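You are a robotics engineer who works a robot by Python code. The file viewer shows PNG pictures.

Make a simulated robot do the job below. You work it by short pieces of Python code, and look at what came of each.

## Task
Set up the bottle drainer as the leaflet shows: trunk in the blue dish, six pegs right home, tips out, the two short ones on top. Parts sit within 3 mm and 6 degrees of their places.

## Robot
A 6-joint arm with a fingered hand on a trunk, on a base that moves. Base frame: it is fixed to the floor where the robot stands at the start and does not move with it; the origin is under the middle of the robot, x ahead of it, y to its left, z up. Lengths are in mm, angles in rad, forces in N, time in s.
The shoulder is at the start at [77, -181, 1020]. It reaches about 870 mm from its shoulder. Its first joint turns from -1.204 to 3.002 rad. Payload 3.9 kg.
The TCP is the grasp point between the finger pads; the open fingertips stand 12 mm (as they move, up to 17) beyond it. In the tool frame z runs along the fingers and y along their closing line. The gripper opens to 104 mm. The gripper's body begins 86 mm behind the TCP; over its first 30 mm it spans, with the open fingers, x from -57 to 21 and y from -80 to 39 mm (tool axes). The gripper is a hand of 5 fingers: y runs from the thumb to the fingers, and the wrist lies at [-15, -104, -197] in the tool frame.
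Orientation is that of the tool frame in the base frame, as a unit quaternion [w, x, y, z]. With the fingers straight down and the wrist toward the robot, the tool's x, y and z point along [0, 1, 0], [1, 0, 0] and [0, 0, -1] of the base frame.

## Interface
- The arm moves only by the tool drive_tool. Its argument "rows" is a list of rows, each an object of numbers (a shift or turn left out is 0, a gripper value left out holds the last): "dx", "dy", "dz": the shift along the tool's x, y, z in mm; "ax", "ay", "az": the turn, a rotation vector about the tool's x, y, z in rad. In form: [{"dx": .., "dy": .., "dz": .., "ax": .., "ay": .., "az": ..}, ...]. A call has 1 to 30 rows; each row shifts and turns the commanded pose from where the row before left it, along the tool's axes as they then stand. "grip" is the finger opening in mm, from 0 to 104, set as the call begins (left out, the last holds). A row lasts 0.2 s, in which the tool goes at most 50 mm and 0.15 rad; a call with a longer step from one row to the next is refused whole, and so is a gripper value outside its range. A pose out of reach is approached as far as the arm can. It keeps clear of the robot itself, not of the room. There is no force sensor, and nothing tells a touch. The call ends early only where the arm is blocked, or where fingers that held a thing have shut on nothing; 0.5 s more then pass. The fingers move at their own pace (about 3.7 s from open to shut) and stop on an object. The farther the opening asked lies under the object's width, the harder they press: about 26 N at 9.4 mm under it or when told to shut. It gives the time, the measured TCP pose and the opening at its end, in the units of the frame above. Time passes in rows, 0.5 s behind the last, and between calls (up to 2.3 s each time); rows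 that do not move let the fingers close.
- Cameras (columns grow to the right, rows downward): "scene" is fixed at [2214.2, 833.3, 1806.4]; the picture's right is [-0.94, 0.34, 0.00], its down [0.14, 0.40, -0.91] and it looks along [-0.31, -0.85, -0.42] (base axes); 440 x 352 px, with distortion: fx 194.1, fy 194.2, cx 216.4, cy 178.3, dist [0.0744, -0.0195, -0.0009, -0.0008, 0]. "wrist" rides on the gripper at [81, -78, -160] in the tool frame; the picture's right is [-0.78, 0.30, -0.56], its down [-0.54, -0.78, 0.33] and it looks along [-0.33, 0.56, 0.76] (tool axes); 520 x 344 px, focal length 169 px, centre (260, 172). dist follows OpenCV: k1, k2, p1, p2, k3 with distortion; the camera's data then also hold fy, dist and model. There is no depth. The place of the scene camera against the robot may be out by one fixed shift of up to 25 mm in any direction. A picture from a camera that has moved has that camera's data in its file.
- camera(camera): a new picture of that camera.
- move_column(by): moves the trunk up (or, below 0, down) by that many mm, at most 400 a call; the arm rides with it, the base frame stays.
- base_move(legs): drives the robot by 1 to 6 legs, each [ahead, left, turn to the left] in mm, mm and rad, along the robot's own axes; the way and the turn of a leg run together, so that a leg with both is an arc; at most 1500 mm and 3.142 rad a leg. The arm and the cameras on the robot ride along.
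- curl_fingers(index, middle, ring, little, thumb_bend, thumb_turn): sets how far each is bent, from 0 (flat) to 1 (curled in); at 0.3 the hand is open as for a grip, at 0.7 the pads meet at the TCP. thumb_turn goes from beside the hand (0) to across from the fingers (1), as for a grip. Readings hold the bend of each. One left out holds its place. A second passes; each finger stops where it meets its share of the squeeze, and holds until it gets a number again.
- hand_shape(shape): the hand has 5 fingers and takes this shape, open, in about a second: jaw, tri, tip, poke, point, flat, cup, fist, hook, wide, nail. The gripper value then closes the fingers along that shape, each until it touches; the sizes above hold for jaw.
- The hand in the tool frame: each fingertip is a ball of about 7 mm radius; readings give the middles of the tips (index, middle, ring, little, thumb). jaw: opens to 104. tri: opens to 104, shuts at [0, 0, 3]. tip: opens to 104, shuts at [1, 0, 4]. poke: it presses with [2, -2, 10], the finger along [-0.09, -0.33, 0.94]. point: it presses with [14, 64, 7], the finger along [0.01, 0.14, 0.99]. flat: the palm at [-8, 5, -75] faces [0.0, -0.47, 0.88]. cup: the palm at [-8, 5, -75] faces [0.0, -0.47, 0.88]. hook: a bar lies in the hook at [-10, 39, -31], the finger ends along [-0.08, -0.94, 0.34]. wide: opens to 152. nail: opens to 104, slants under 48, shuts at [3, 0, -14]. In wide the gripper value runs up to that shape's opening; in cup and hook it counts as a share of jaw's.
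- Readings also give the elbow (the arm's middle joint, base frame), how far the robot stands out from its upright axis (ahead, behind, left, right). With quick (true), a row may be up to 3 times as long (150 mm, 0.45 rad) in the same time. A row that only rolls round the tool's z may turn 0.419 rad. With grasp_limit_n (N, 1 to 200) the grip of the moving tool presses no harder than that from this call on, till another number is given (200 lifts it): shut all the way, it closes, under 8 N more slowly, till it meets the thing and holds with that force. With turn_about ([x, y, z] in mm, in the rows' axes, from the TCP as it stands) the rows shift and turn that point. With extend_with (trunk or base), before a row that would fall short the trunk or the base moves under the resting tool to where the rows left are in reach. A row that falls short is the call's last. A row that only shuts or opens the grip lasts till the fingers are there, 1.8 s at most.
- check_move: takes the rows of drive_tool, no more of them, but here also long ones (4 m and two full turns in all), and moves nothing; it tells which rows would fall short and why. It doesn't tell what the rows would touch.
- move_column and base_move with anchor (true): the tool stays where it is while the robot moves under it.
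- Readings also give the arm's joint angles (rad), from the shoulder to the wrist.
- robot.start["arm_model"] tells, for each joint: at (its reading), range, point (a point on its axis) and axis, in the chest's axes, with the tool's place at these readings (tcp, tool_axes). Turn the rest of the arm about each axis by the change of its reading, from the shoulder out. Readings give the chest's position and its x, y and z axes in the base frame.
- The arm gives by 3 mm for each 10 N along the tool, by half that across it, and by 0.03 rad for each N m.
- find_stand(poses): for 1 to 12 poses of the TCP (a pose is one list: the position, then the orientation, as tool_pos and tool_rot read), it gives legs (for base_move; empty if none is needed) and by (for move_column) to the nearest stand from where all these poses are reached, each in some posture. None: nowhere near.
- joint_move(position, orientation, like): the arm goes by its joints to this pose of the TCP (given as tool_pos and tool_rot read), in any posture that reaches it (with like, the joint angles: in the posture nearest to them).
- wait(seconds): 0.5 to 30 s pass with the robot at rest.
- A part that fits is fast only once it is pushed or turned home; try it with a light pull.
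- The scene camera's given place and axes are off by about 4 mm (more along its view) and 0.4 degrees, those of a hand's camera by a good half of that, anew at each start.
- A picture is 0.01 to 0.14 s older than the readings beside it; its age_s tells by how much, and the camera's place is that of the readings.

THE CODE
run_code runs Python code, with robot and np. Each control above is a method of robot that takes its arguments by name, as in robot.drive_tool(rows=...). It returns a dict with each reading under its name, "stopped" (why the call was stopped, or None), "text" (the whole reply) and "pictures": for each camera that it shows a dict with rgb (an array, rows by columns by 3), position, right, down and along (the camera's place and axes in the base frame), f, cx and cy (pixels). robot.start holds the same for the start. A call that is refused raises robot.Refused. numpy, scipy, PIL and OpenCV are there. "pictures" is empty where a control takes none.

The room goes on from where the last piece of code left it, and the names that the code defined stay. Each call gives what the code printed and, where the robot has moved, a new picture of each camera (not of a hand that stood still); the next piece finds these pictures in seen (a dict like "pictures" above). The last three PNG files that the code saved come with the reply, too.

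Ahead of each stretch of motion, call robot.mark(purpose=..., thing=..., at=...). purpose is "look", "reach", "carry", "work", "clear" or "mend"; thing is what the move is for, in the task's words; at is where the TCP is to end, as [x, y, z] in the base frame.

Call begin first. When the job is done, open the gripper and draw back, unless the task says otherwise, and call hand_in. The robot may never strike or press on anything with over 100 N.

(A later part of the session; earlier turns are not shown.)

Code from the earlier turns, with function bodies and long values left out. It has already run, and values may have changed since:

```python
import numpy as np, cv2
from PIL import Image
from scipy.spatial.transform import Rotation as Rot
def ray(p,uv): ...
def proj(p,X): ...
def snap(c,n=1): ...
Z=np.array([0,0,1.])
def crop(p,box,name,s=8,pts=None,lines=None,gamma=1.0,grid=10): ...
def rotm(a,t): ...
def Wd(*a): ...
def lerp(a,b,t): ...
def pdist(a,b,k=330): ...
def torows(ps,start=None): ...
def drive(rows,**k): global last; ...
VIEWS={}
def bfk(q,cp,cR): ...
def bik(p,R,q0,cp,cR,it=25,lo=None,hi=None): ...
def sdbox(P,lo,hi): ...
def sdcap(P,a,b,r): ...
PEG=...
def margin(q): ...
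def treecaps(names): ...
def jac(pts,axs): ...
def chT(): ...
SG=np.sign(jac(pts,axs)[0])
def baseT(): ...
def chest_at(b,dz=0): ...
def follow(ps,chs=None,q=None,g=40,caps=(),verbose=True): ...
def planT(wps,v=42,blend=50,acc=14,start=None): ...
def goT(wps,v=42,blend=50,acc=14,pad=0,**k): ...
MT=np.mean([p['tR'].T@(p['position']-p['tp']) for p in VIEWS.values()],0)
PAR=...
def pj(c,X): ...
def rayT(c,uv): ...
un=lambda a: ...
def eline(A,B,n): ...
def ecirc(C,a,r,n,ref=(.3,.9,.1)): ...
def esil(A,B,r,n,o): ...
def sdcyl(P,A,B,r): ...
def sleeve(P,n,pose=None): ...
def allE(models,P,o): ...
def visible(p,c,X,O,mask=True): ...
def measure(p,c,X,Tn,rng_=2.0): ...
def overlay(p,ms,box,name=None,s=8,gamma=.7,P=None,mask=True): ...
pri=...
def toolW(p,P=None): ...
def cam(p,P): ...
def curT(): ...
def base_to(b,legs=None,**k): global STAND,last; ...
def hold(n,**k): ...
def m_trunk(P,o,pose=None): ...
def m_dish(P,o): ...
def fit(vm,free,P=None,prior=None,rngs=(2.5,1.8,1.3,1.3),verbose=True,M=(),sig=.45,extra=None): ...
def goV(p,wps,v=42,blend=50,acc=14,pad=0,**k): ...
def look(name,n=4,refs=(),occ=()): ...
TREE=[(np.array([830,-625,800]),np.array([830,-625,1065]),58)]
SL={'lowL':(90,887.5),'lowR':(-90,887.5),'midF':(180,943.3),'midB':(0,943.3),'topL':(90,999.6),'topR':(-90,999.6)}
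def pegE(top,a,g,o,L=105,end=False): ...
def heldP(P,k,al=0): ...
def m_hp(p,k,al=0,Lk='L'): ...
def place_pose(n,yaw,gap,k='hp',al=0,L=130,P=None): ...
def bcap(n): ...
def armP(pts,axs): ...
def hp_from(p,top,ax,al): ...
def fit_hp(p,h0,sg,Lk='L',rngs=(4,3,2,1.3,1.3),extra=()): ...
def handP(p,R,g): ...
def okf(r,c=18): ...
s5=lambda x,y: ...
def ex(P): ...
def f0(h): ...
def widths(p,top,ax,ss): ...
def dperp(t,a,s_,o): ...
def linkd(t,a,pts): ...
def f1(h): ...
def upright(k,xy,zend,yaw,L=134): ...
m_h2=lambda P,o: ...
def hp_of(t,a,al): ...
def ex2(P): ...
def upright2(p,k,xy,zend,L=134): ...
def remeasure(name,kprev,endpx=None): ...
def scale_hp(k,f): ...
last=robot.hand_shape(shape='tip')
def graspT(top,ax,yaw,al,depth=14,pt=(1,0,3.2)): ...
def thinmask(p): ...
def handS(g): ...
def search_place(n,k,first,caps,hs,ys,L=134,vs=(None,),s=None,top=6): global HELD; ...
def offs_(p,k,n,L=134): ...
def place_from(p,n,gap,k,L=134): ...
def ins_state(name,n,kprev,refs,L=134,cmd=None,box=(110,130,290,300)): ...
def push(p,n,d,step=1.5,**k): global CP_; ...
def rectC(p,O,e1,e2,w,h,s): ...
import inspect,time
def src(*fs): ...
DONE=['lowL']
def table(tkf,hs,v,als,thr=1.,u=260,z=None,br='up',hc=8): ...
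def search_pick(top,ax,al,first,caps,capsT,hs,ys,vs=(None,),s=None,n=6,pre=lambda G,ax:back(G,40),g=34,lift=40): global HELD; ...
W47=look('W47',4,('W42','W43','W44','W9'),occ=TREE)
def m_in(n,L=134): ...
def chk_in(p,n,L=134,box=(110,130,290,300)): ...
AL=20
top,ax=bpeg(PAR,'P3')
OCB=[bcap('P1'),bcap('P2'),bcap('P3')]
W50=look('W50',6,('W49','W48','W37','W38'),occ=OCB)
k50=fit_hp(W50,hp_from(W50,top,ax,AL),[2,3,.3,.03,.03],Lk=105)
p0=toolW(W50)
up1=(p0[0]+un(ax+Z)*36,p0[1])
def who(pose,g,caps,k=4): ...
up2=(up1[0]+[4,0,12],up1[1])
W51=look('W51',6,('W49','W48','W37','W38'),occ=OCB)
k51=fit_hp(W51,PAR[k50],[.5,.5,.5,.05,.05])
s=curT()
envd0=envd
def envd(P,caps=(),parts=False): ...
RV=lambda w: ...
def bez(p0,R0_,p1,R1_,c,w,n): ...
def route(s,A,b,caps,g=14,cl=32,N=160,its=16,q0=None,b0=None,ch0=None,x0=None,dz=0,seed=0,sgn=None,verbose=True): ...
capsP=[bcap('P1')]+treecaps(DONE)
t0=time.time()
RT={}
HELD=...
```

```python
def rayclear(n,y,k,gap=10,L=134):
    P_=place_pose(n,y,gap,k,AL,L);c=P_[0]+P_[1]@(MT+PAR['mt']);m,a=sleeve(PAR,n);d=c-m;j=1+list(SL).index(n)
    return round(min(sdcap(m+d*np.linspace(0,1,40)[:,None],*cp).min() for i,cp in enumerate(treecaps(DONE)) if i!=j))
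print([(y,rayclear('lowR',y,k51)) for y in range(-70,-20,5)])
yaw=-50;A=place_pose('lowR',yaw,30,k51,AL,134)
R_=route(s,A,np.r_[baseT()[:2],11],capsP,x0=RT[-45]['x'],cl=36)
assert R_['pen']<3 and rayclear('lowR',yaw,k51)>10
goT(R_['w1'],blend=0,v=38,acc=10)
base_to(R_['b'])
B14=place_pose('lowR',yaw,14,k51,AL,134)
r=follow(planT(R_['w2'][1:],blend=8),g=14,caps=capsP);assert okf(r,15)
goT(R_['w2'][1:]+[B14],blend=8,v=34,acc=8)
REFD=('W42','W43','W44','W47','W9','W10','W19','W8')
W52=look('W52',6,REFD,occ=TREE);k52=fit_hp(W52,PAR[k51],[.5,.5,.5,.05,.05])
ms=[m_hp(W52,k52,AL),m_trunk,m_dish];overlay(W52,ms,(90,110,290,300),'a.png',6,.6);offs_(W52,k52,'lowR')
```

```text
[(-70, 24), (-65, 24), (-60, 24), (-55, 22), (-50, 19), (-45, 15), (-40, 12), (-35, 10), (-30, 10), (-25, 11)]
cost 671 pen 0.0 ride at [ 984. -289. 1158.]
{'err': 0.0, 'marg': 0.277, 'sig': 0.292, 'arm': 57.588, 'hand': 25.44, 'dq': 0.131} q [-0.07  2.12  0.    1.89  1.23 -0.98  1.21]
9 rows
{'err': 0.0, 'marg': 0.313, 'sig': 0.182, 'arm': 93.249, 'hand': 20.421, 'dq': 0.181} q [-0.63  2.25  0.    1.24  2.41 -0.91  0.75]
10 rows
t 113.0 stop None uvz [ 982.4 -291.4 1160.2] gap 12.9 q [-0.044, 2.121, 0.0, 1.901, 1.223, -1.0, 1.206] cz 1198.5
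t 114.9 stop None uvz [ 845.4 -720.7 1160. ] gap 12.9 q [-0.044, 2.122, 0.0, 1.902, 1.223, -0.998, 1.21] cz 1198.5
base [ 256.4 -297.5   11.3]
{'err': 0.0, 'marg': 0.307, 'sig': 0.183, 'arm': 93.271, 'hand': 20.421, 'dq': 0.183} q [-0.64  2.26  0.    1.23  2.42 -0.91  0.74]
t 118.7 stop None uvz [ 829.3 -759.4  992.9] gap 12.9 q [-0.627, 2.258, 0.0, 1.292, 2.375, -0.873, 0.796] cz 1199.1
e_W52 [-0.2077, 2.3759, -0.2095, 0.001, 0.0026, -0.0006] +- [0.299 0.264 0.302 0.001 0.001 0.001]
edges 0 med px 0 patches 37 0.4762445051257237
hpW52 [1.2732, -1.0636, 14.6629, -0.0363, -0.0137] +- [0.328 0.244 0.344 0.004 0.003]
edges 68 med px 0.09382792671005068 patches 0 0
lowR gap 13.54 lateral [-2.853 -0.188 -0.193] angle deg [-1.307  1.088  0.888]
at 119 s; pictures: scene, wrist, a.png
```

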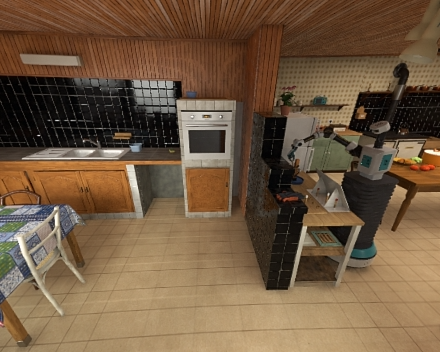

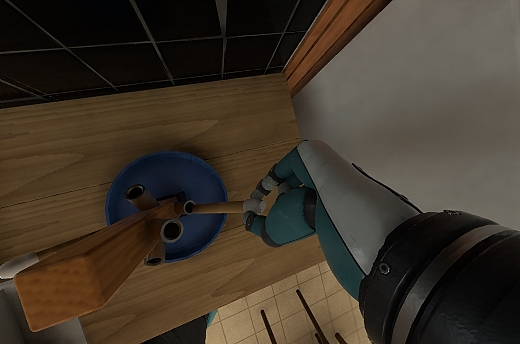

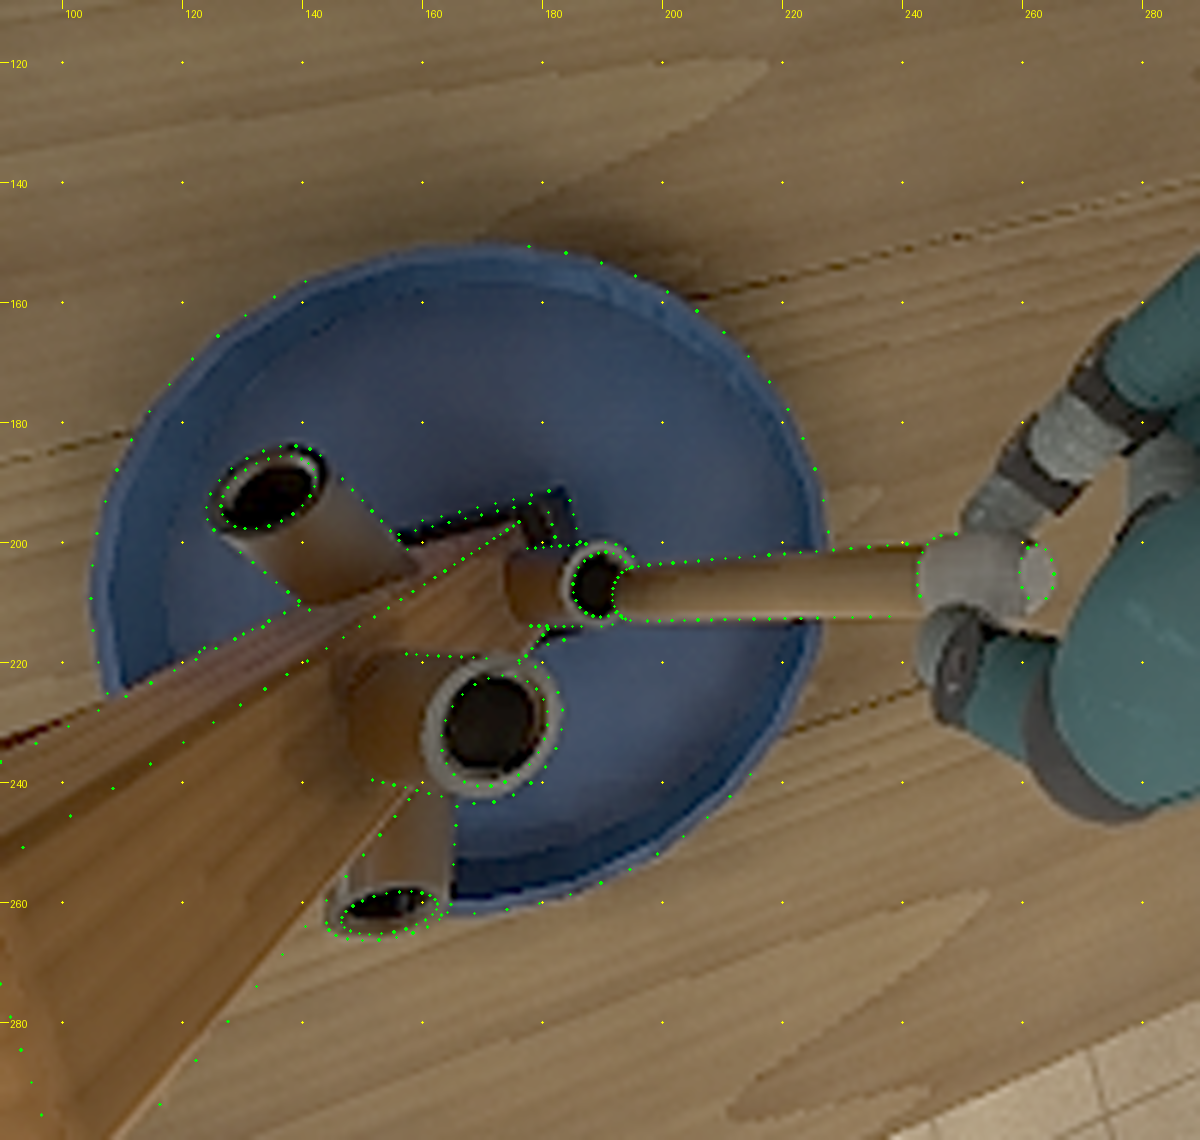

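```python
pri['tp']=[3,3,.3];pri['tr']=.01
fit([(W52,ms),(W47,[m_in('lowL'),m_trunk,m_dish])],['tp','tr','e_W52','e_W47',k52],M=W52['M']+W47['M'],rngs=(3,2,1.3,1.3))
overlay(W52,ms,(10,130,290,340),'a.png',5,.6);offs_(W52,k52,'lowR')
```

```text
tp [830.4736, -625.5376, 1058.7295] +- [0.2   0.162 0.117]
tr [0.0002, 0.0017, -0.0106] +- [0.001 0.001 0.001]
e_W52 [-0.711, 1.9774, -0.2832, 0.0015, 0.0005, 0.0001] +- [0.2   0.151 0.198 0.001 0.001 0.   ]
e_W47 [1.2785, 0.5198, 1.3072, -0.0012, 0.0016, -0.0003] +- [0.057 0.076 0.075 0.    0.    0.   ]
hpW52 [1.2514, -1.0756, 14.6829, -0.0364, -0.0135] +- [0.328 0.243 0.343 0.004 0.003]
edges 809 med px 0.18603927880372198 patches 147 0.46581275248487264
lowR gap 14.11 lateral [-3.155 -0.232 -0.217] angle deg [-1.475  0.83   0.685]
at 119 s; pictures: a.png
```

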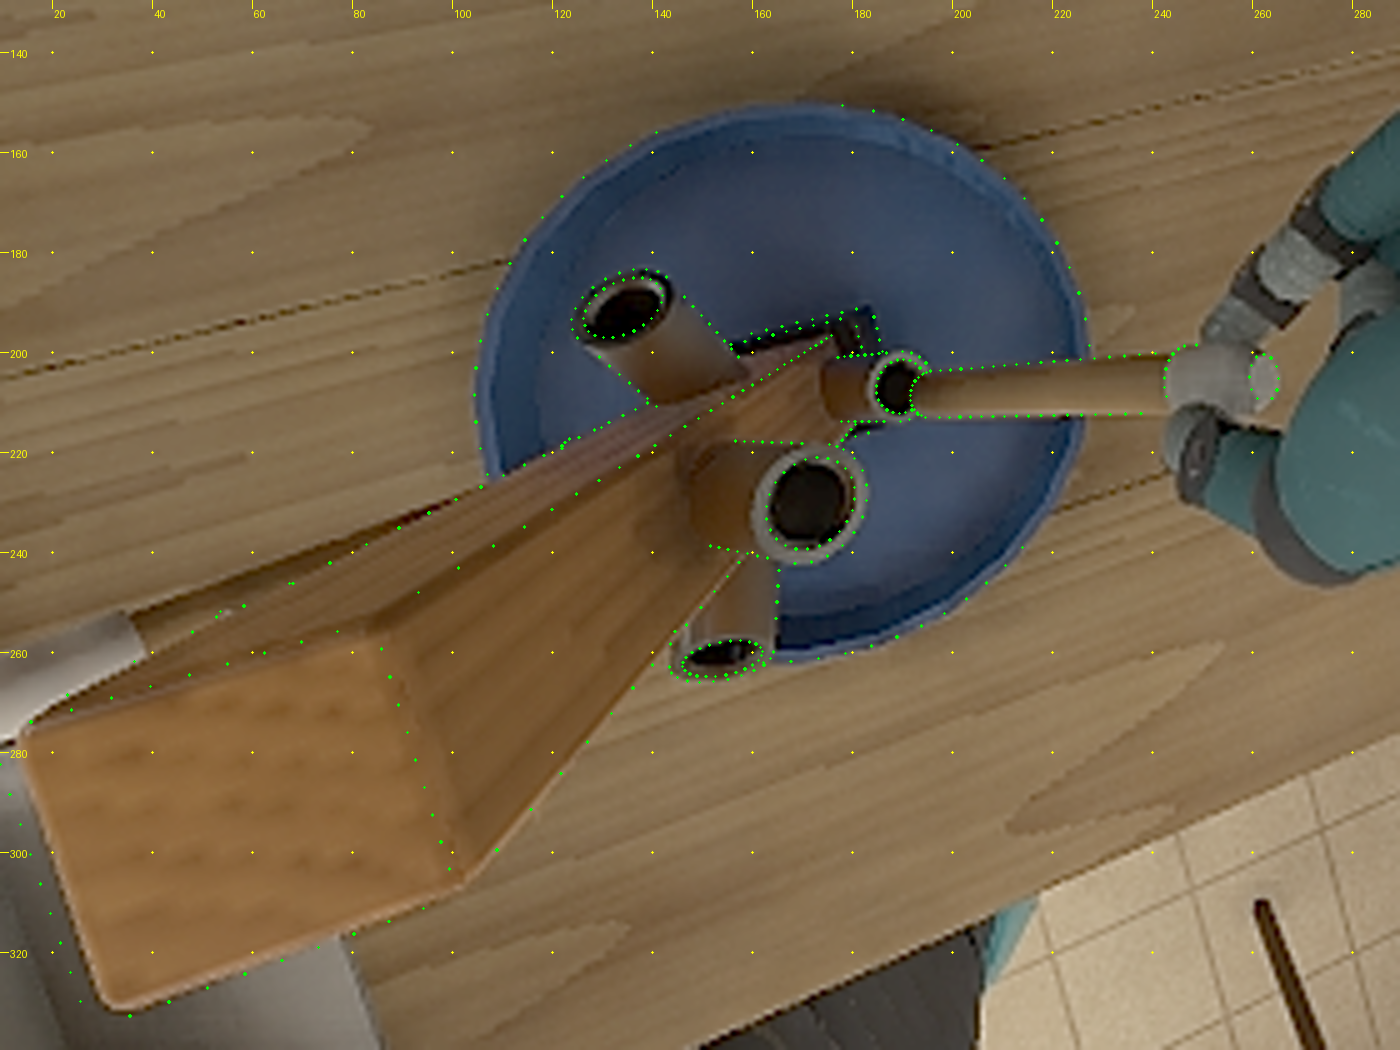

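```python
PAR['tp']+=[0,-1.5,0];PAR['tr']+=[.006,0,0]
fit([(W52,ms)],['tp','tr','e_W52',k52],M=W52['M'],rngs=(5,3,2,1.3,1.3))
overlay(W52,ms,(10,130,290,340),'a.png',5,.6);offs_(W52,k52,'lowR')
```

```text
tp [831.2849, -625.8347, 1058.0865] +- [0.339 0.347 0.216]
tr [0.0069, 0.0065, -0.0113] +- [0.002 0.001 0.002]
e_W52 [-0.1743, 2.1944, 0.2021, 0.001, 0.0035, -0.0002] +- [0.284 0.239 0.227 0.001 0.001 0.001]
hpW52 [1.2443, -1.0497, 14.6936, -0.0366, -0.0137] +- [0.329 0.244 0.344 0.004 0.003]
edges 434 med px 0.1761185989624353 patches 37 0.4360613638864767
lowR gap 15.63 lateral [-2.898  0.098  0.074] angle deg [-1.889  0.788  0.663]
at 119 s; pictures: a.png
```

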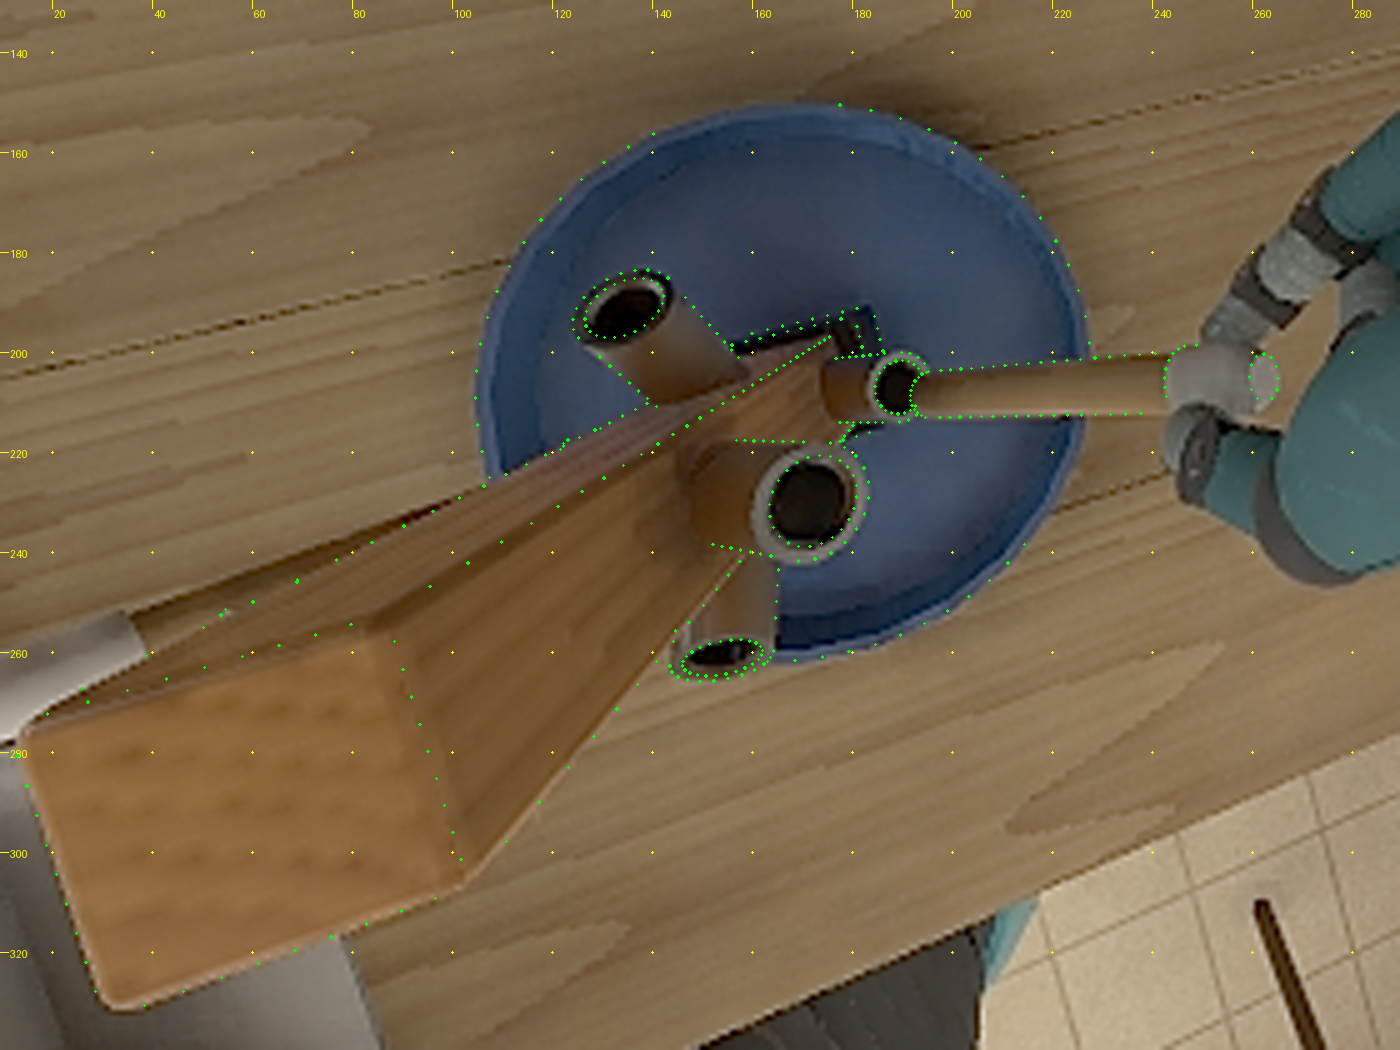

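```python
ps=[place_from(W52,'lowR',g,k52) for g in (12,6,2,-1.5,-5,-10,-15)]
drive(torows(ps,toolW(W52)));CP_=ps[-1][0]
W53,k53=ins_state('W53','lowR',k52,('W52',)+REFD[:5],cmd=CP_,box=(110,140,290,290));offs_(W53,k53,'lowR')
```

```text
t 120.6 stop None uvz [ 831.3 -741.6  965.9] gap 13.0 q [-0.67, 2.26, 0.0, 1.333, 2.409, -0.791, 0.817] cz 1199.1
e_W53 [-1.7679, 1.3552, 1.3427, 0.0001, 0.0009, 0.001] +- [0.24  0.336 0.295 0.001 0.001 0.001]
edges 0 med px 0 patches 26 0.4801864348795639
hpW53 [1.2479, -1.1711, 14.3803, -0.0412, -0.0046] +- [0.767 0.481 0.857 0.008 0.005]
tp [830.4404, -624.9309, 1058.2482] +- [0.089 0.173 0.202]
tr [-0.0011, 0.0024, -0.0116] +- [0.002 0.001 0.002]
edges 404 med px 0.18186394807863768 patches 0 0
depth 16.13 dish [ 830.168 -624.843  834.232   -0.017] arm gives -0.11 [-0.413  0.393  0.187]
lowR gap -16.13 lateral [0.056 0.041 0.035] angle deg [ 0.155 -0.018 -0.014]
at 121 s; pictures: scene, wrist, a.png
```

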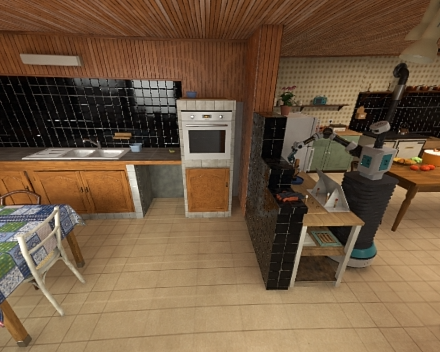

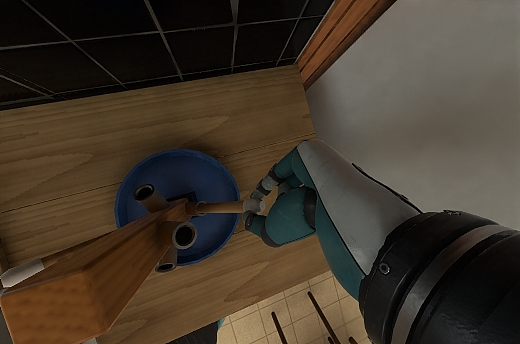

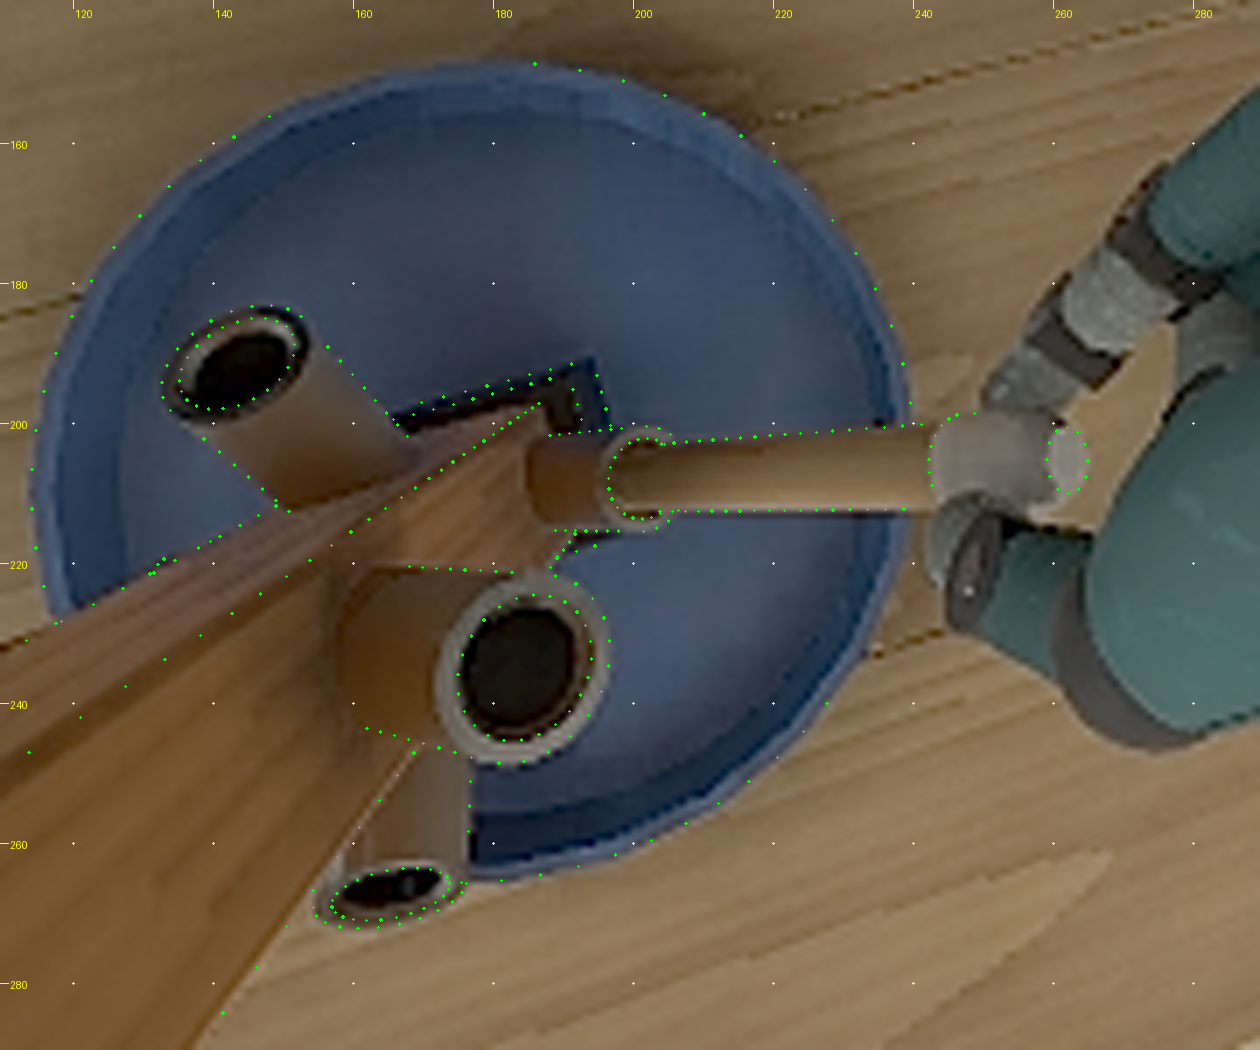

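```python
axR=sleeve(PAR,'lowR')[1]
robot.mark(purpose='work',thing='long peg',at=Wd(*(CP_-axR*14)).tolist())
push(W53,'lowR',18.5,step=3,grip=0,grasp_limit_n=15)
W54,k54=ins_state('W54','lowR',k53,('W52','W53')+REFD[:5],cmd=CP_,box=(110,140,290,290))
```

```text
t 122.2 stop None uvz [ 831.4 -734.1  953.2] gap 11.4 q [-0.698, 2.276, 0.0, 1.356, 2.412, -0.745, 0.838] cz 1198.7
e_W54 [-0.8877, 3.0444, 1.5491, 0.0013, 0.0002, -0.0003] +- [0.345 0.319 0.351 0.001 0.001 0.001]
edges 0 med px 0 patches 26 0.5362762982640162
hpW54 [1.5021, -0.9388, 15.1432, -0.0354, -0.028] +- [0.763 0.492 0.855 0.01  0.007]
tp [830.6741, -623.8447, 1058.2977] +- [0.092 0.157 0.2  ]
tr [-0.0026, 0.0011, -0.0084] +- [0.001 0.001 0.002]
edges 399 med px 0.1834186567799375 patches 0 0
depth 30.47 dish [ 830.592 -624.785  834.232   -0.001] arm gives 2.84 [ 0.518 -2.257  1.814]
at 122 s; pictures: scene, wrist, a.png
```

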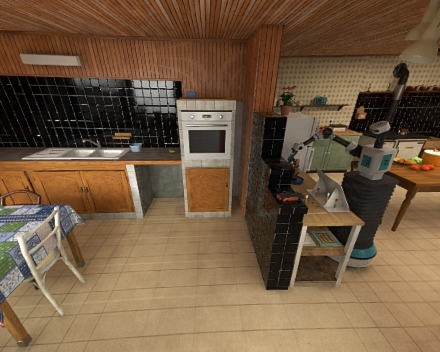

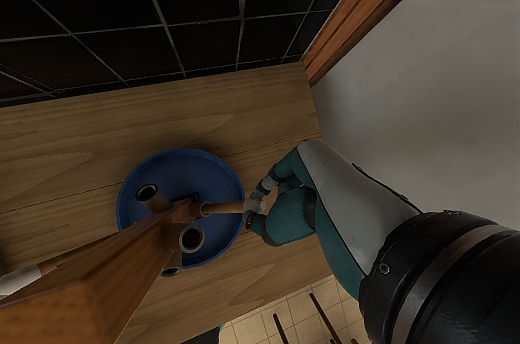

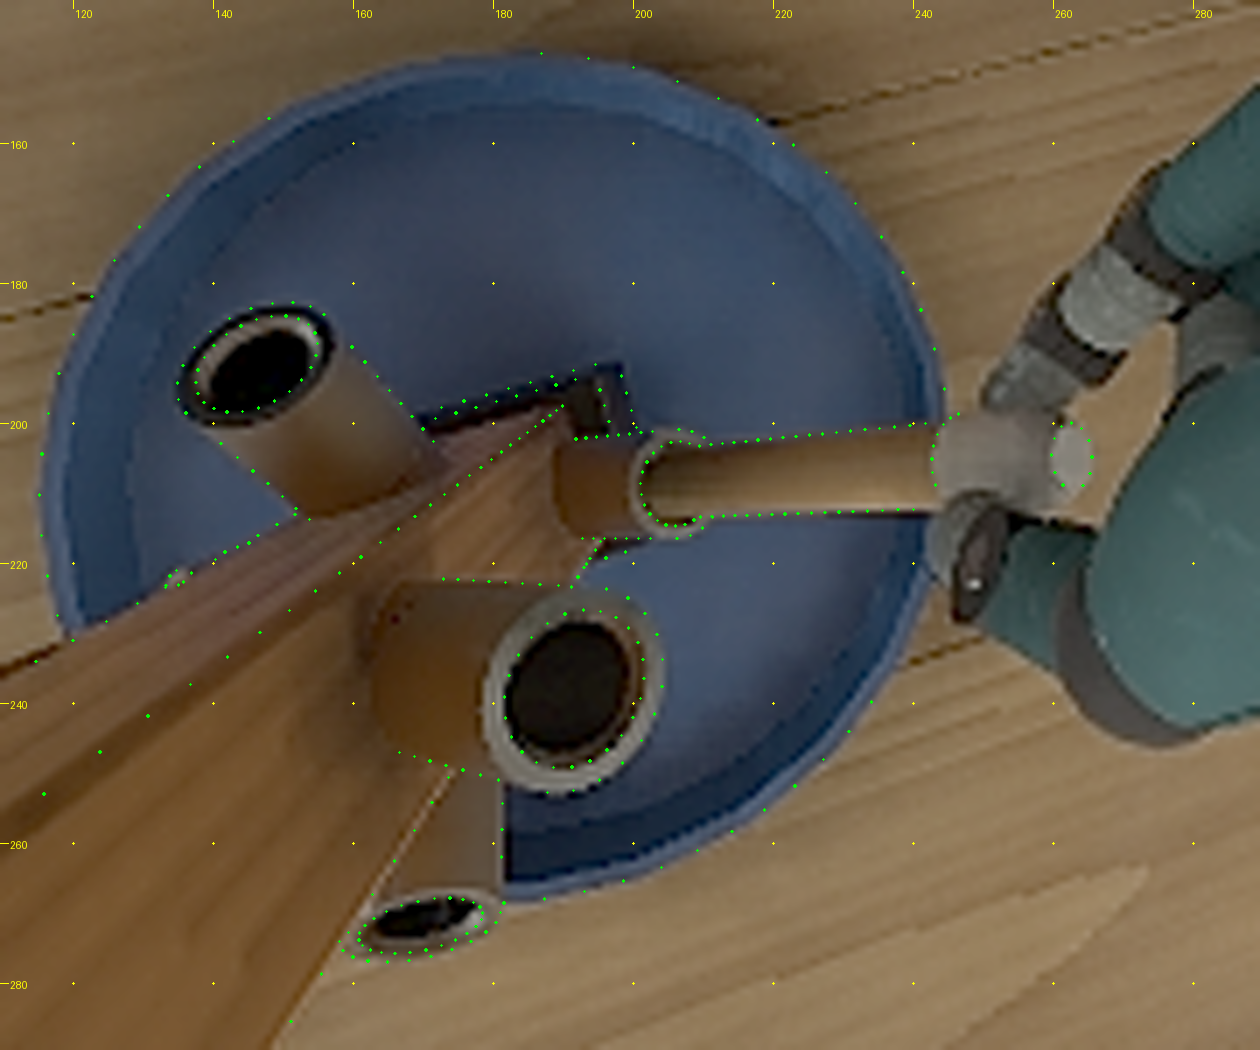

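```python
DONE=['lowL','lowR']
for n,p in VIEWS.items():
    try:
        c=cam(p,PAR);s_=''
        for k in('W4','R2','R1'):
            X=np.array(PEG[k],float)-[0,0,10];uv=pj(c,X);d=rayT(c,uv)
            if 0<uv[0]<520 and 0<uv[1]<344 and d@(X-c[0])>0:
                D=envd(X+(c[0]-X)*np.linspace(0,1,300)[:,None],(),True)
                if min(D[j].min() for j in('leaf','g1','g2'))>0: s_+=' %s %s d%d'%(k,uv.round(),np.linalg.norm(X-c[0]))
        if s_: print(n,c[0].round(),s_)
    except Exception as e: print(n,e)
seen_=set();src(pegE,toolW,cam,pj,rayT,visible,allE,measure,ecirc,esil,eline)
crop(VIEWS['W20'],(0,0,520,344),'w.png',3,gamma=.7,grid=20)
ps_=snap('scene',16);crop(ps_,(295,160,365,225),'s.png',16,grid=10)
```

```text
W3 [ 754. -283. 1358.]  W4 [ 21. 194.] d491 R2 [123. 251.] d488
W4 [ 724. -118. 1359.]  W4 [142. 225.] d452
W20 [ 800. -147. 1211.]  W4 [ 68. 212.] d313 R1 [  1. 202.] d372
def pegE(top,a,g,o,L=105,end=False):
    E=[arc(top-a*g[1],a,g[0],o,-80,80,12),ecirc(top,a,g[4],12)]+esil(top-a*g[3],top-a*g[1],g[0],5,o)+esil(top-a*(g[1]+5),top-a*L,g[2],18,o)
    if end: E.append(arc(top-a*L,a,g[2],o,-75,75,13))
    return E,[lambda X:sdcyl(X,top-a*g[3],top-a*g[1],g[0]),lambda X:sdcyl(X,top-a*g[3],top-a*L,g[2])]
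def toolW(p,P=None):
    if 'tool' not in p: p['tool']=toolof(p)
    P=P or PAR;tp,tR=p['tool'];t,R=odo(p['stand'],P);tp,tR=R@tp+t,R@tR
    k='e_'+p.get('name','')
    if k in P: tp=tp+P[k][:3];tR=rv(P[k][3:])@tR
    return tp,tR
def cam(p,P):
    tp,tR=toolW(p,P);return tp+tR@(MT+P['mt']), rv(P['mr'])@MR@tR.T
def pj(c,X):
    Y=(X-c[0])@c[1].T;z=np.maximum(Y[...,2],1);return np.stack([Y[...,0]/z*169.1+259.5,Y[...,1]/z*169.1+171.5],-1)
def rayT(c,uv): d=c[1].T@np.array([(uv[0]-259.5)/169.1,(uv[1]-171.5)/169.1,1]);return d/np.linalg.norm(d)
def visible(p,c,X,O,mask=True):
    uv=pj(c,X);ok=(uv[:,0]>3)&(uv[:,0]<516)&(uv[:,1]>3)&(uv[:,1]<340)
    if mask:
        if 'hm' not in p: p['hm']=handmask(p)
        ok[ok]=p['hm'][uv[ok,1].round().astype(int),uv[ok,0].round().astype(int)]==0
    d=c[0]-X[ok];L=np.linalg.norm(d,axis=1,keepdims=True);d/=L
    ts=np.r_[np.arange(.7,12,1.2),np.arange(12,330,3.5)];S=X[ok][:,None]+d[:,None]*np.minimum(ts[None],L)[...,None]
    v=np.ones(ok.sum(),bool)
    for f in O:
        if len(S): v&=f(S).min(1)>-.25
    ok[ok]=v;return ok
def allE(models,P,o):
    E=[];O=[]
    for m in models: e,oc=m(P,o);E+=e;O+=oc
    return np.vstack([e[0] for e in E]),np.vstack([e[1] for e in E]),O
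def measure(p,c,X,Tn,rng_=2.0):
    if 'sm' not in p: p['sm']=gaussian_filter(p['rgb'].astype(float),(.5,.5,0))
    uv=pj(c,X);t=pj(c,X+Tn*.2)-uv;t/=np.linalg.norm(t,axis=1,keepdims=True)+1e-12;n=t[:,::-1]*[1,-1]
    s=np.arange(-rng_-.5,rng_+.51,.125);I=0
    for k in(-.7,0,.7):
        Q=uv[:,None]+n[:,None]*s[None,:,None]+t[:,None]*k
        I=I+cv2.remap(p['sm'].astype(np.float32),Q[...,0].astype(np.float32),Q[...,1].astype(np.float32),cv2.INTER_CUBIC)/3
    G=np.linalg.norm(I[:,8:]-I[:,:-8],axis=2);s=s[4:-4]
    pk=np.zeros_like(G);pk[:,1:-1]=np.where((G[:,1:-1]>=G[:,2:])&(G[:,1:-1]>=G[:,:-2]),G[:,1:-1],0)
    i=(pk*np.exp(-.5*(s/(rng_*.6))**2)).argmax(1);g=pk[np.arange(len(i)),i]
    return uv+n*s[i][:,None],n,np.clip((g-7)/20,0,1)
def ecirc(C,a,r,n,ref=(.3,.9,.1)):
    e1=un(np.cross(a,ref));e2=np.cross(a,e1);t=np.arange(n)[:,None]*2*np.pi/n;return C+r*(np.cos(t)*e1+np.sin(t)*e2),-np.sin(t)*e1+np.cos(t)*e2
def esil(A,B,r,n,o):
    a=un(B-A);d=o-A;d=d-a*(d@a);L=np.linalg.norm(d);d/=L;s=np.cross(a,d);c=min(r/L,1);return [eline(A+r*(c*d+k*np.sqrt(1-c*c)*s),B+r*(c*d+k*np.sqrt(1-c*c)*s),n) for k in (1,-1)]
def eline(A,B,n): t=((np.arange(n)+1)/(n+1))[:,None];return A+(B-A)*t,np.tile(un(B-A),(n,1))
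at 122 s; pictures: w.png, s.png
```

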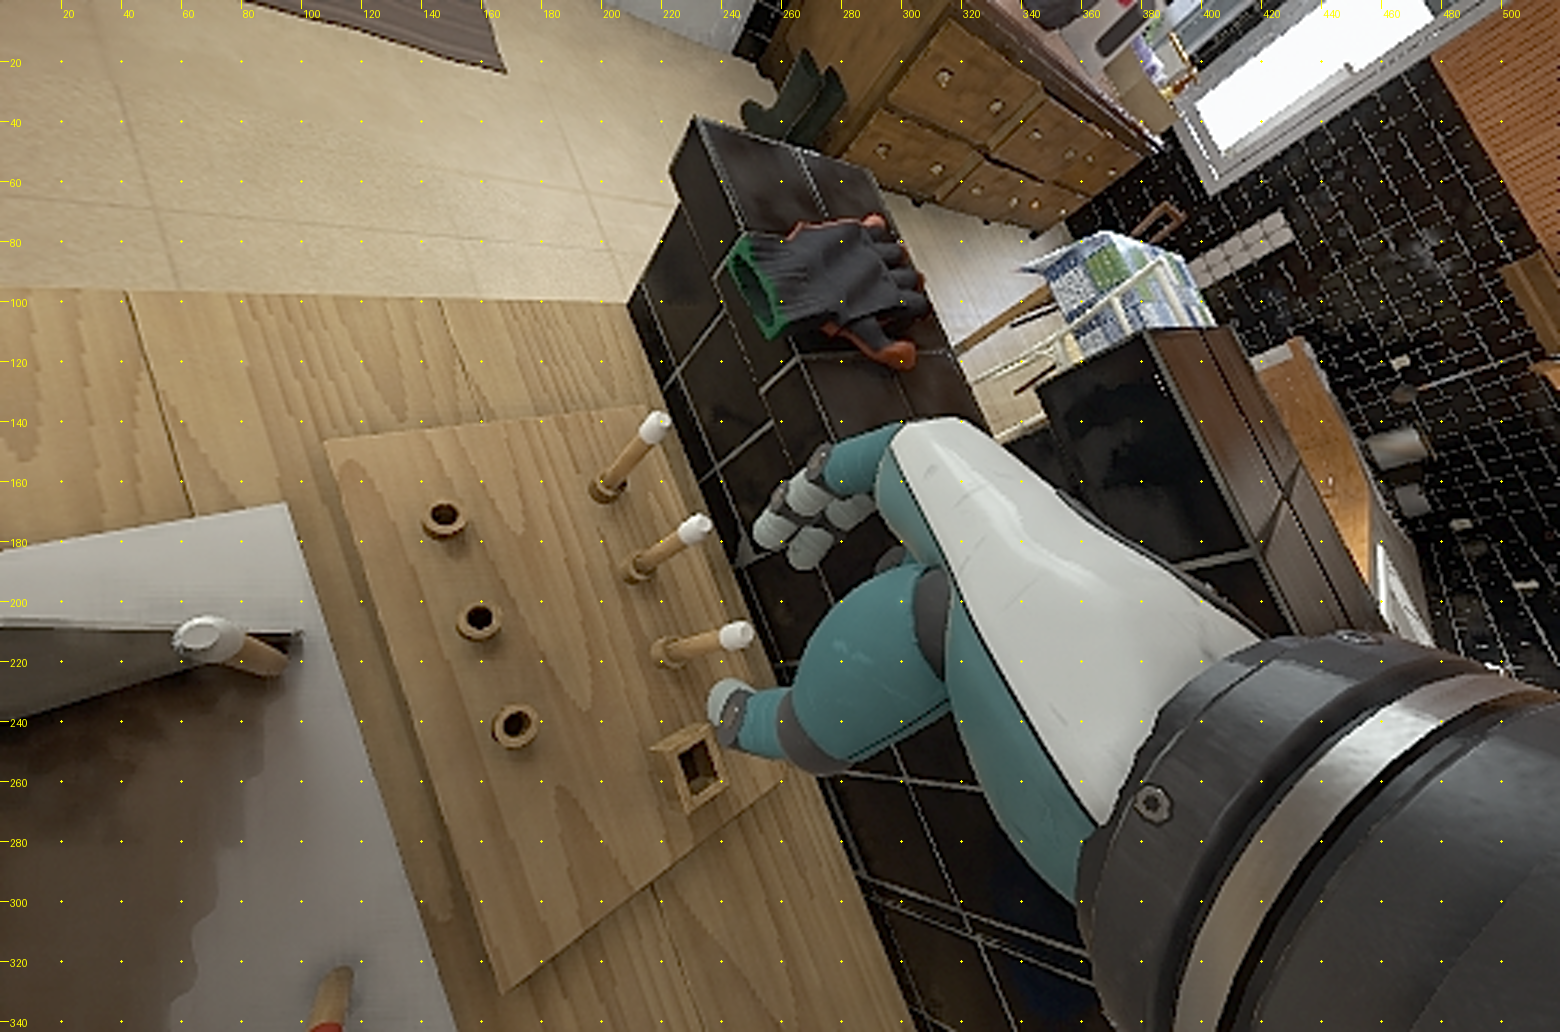

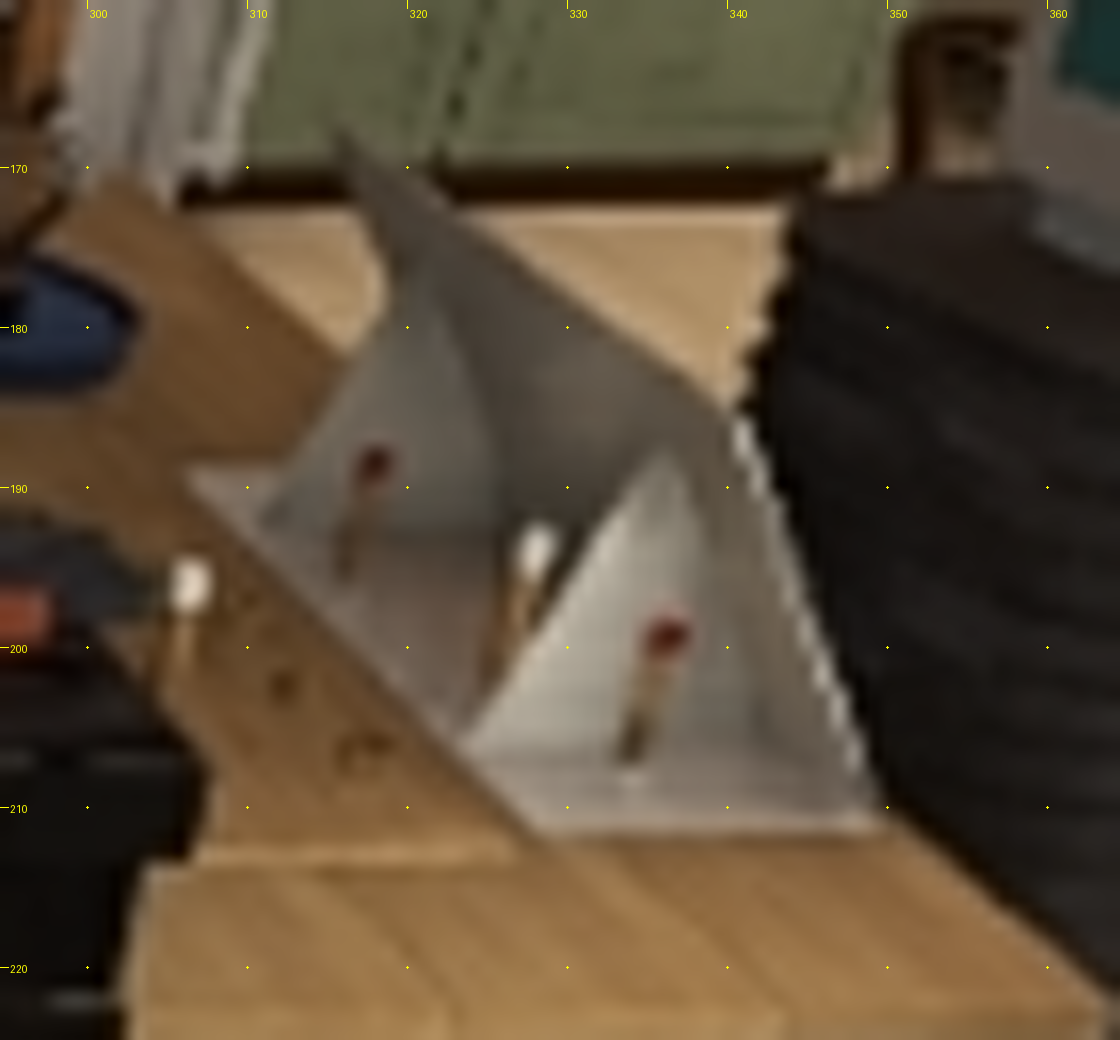

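```python
V3,V4,V20=VIEWS['W3'],VIEWS['W4'],VIEWS['W20']
ims=[crop(V20,(45,190,115,240),None,10,gamma=.7),crop(V20,(80,300,150,344),None,10,gamma=.7),crop(V3,(0,170,70,220),None,10,gamma=.7),crop(V3,(100,225,170,275),None,10,gamma=.7),crop(V4,(115,200,185,250),None,10,gamma=.7),crop(V4,(60,160,200,260),None,5,gamma=.7)]
def tile(ims,nc,name):
    w=max(i.width for i in ims);h=max(i.height for i in ims);I=Image.new('RGB',(w*nc,h*((len(ims)+nc-1)//nc)))
    for k,i in enumerate(ims): I.paste(i,(k%nc*w,k//nc*h))
    I.save(name)
tile(ims,2,'a.png')
```

```text
at 122 s; pictures: a.png
```

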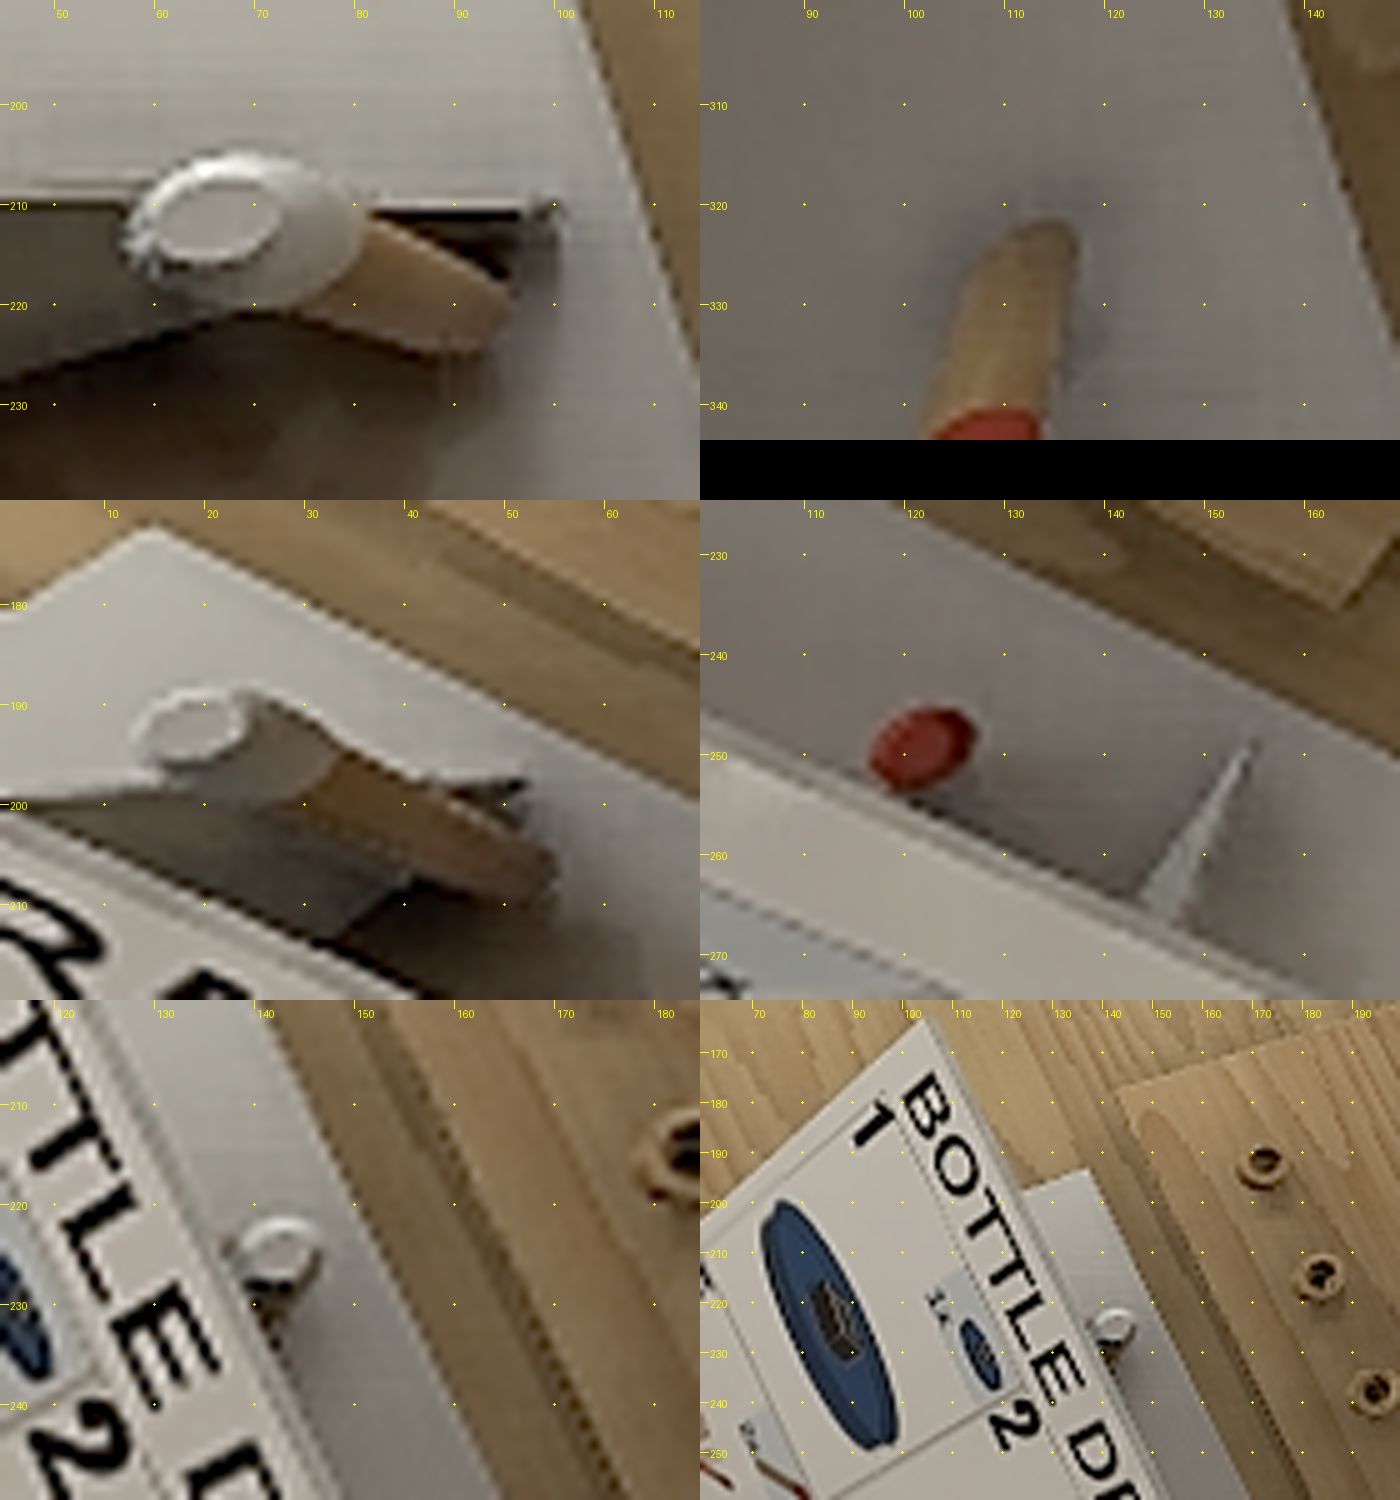

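```python
def tri3(obs):
    A_=np.zeros((3,3));b_=np.zeros(3)
    for p,uv in obs:
        c=cam(p,PAR);d=rayT(c,uv);M_=np.eye(3)-np.outer(d,d);A_+=M_;b_+=M_@c[0]
    X=np.linalg.solve(A_,b_);return X,[ (pj(cam(p,PAR),X)-uv).round(1) for p,uv in obs]
def onz(p,uv,z): c=cam(p,PAR);d=rayT(c,uv);return c[0]+d*(z-c[0][2])/d[2]
print(tri3([(V20,(66.3,211.6)),(V3,(19,192.5)),(V4,(142.5,224.8))]))
print('R2 top',[onz(V3,(121.5,249.5),z).round(1) for z in(870,880,890)],'foot',onz(V20,(112,326),784))
m_st=lambda n,L:(lambda P,o:pegE(P['s'+n][:3],Z*1.,P['pg'],o,P['s'+n][2]-785.5,False))
PAR['sW4']=tri3([(V20,(66.3,211.6)),(V3,(19,192.5)),(V4,(142.5,224.8))])[0];pri['sW4']=9.
fit([(v,[m_st('W4',134)]) for v in(V20,V3,V4)],['sW4'])
PAR['sR2']=onz(V3,(121.5,249.5),883);pri['sR2']=9.
fit([(v,[m_st('R2',100)]) for v in(V20,V3)],['sR2'],rngs=(4,3,2,1.3,1.3))
ms=[m_st('W4',134),m_st('R2',100)]
tile([overlay(V20,ms,(45,190,115,240),None,10),overlay(V20,ms,(80,300,150,344),None,10),overlay(V3,ms,(0,170,70,220),None,10),overlay(V3,ms,(100,225,170,275),None,10)],2,'a.png')
print('foot corner',tri3([(V20,(94.7,167.5)),(V3,(14.8,172.2)),(V4,(137,193))]))
print('gusset1 tip',tri3([(V20,(100,210.3)),(V3,(52.5,197.5))]),onz(V20,(100,210.3),785), 'g2',onz(V3,(155,249),785))
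seen_=set();src(proj)
try: src(ray)
except: pass
```

```text
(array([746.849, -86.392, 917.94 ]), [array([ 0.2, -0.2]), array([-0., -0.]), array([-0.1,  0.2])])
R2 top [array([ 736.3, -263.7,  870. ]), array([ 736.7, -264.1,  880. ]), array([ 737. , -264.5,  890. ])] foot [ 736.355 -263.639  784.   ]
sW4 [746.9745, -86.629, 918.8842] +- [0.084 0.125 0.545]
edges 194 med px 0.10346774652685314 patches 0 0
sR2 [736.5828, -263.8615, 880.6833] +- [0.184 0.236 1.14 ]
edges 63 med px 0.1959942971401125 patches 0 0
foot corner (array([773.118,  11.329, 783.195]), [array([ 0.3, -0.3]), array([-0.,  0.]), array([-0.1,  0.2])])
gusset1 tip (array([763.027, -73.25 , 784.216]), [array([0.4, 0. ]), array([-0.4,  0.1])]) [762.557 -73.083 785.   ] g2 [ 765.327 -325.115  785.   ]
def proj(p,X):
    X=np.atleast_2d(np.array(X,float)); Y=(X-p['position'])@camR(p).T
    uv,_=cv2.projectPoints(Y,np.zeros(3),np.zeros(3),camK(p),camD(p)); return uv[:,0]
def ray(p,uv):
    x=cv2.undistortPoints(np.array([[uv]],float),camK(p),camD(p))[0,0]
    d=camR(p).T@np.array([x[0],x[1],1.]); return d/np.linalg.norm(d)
at 122 s; pictures: a.png
```

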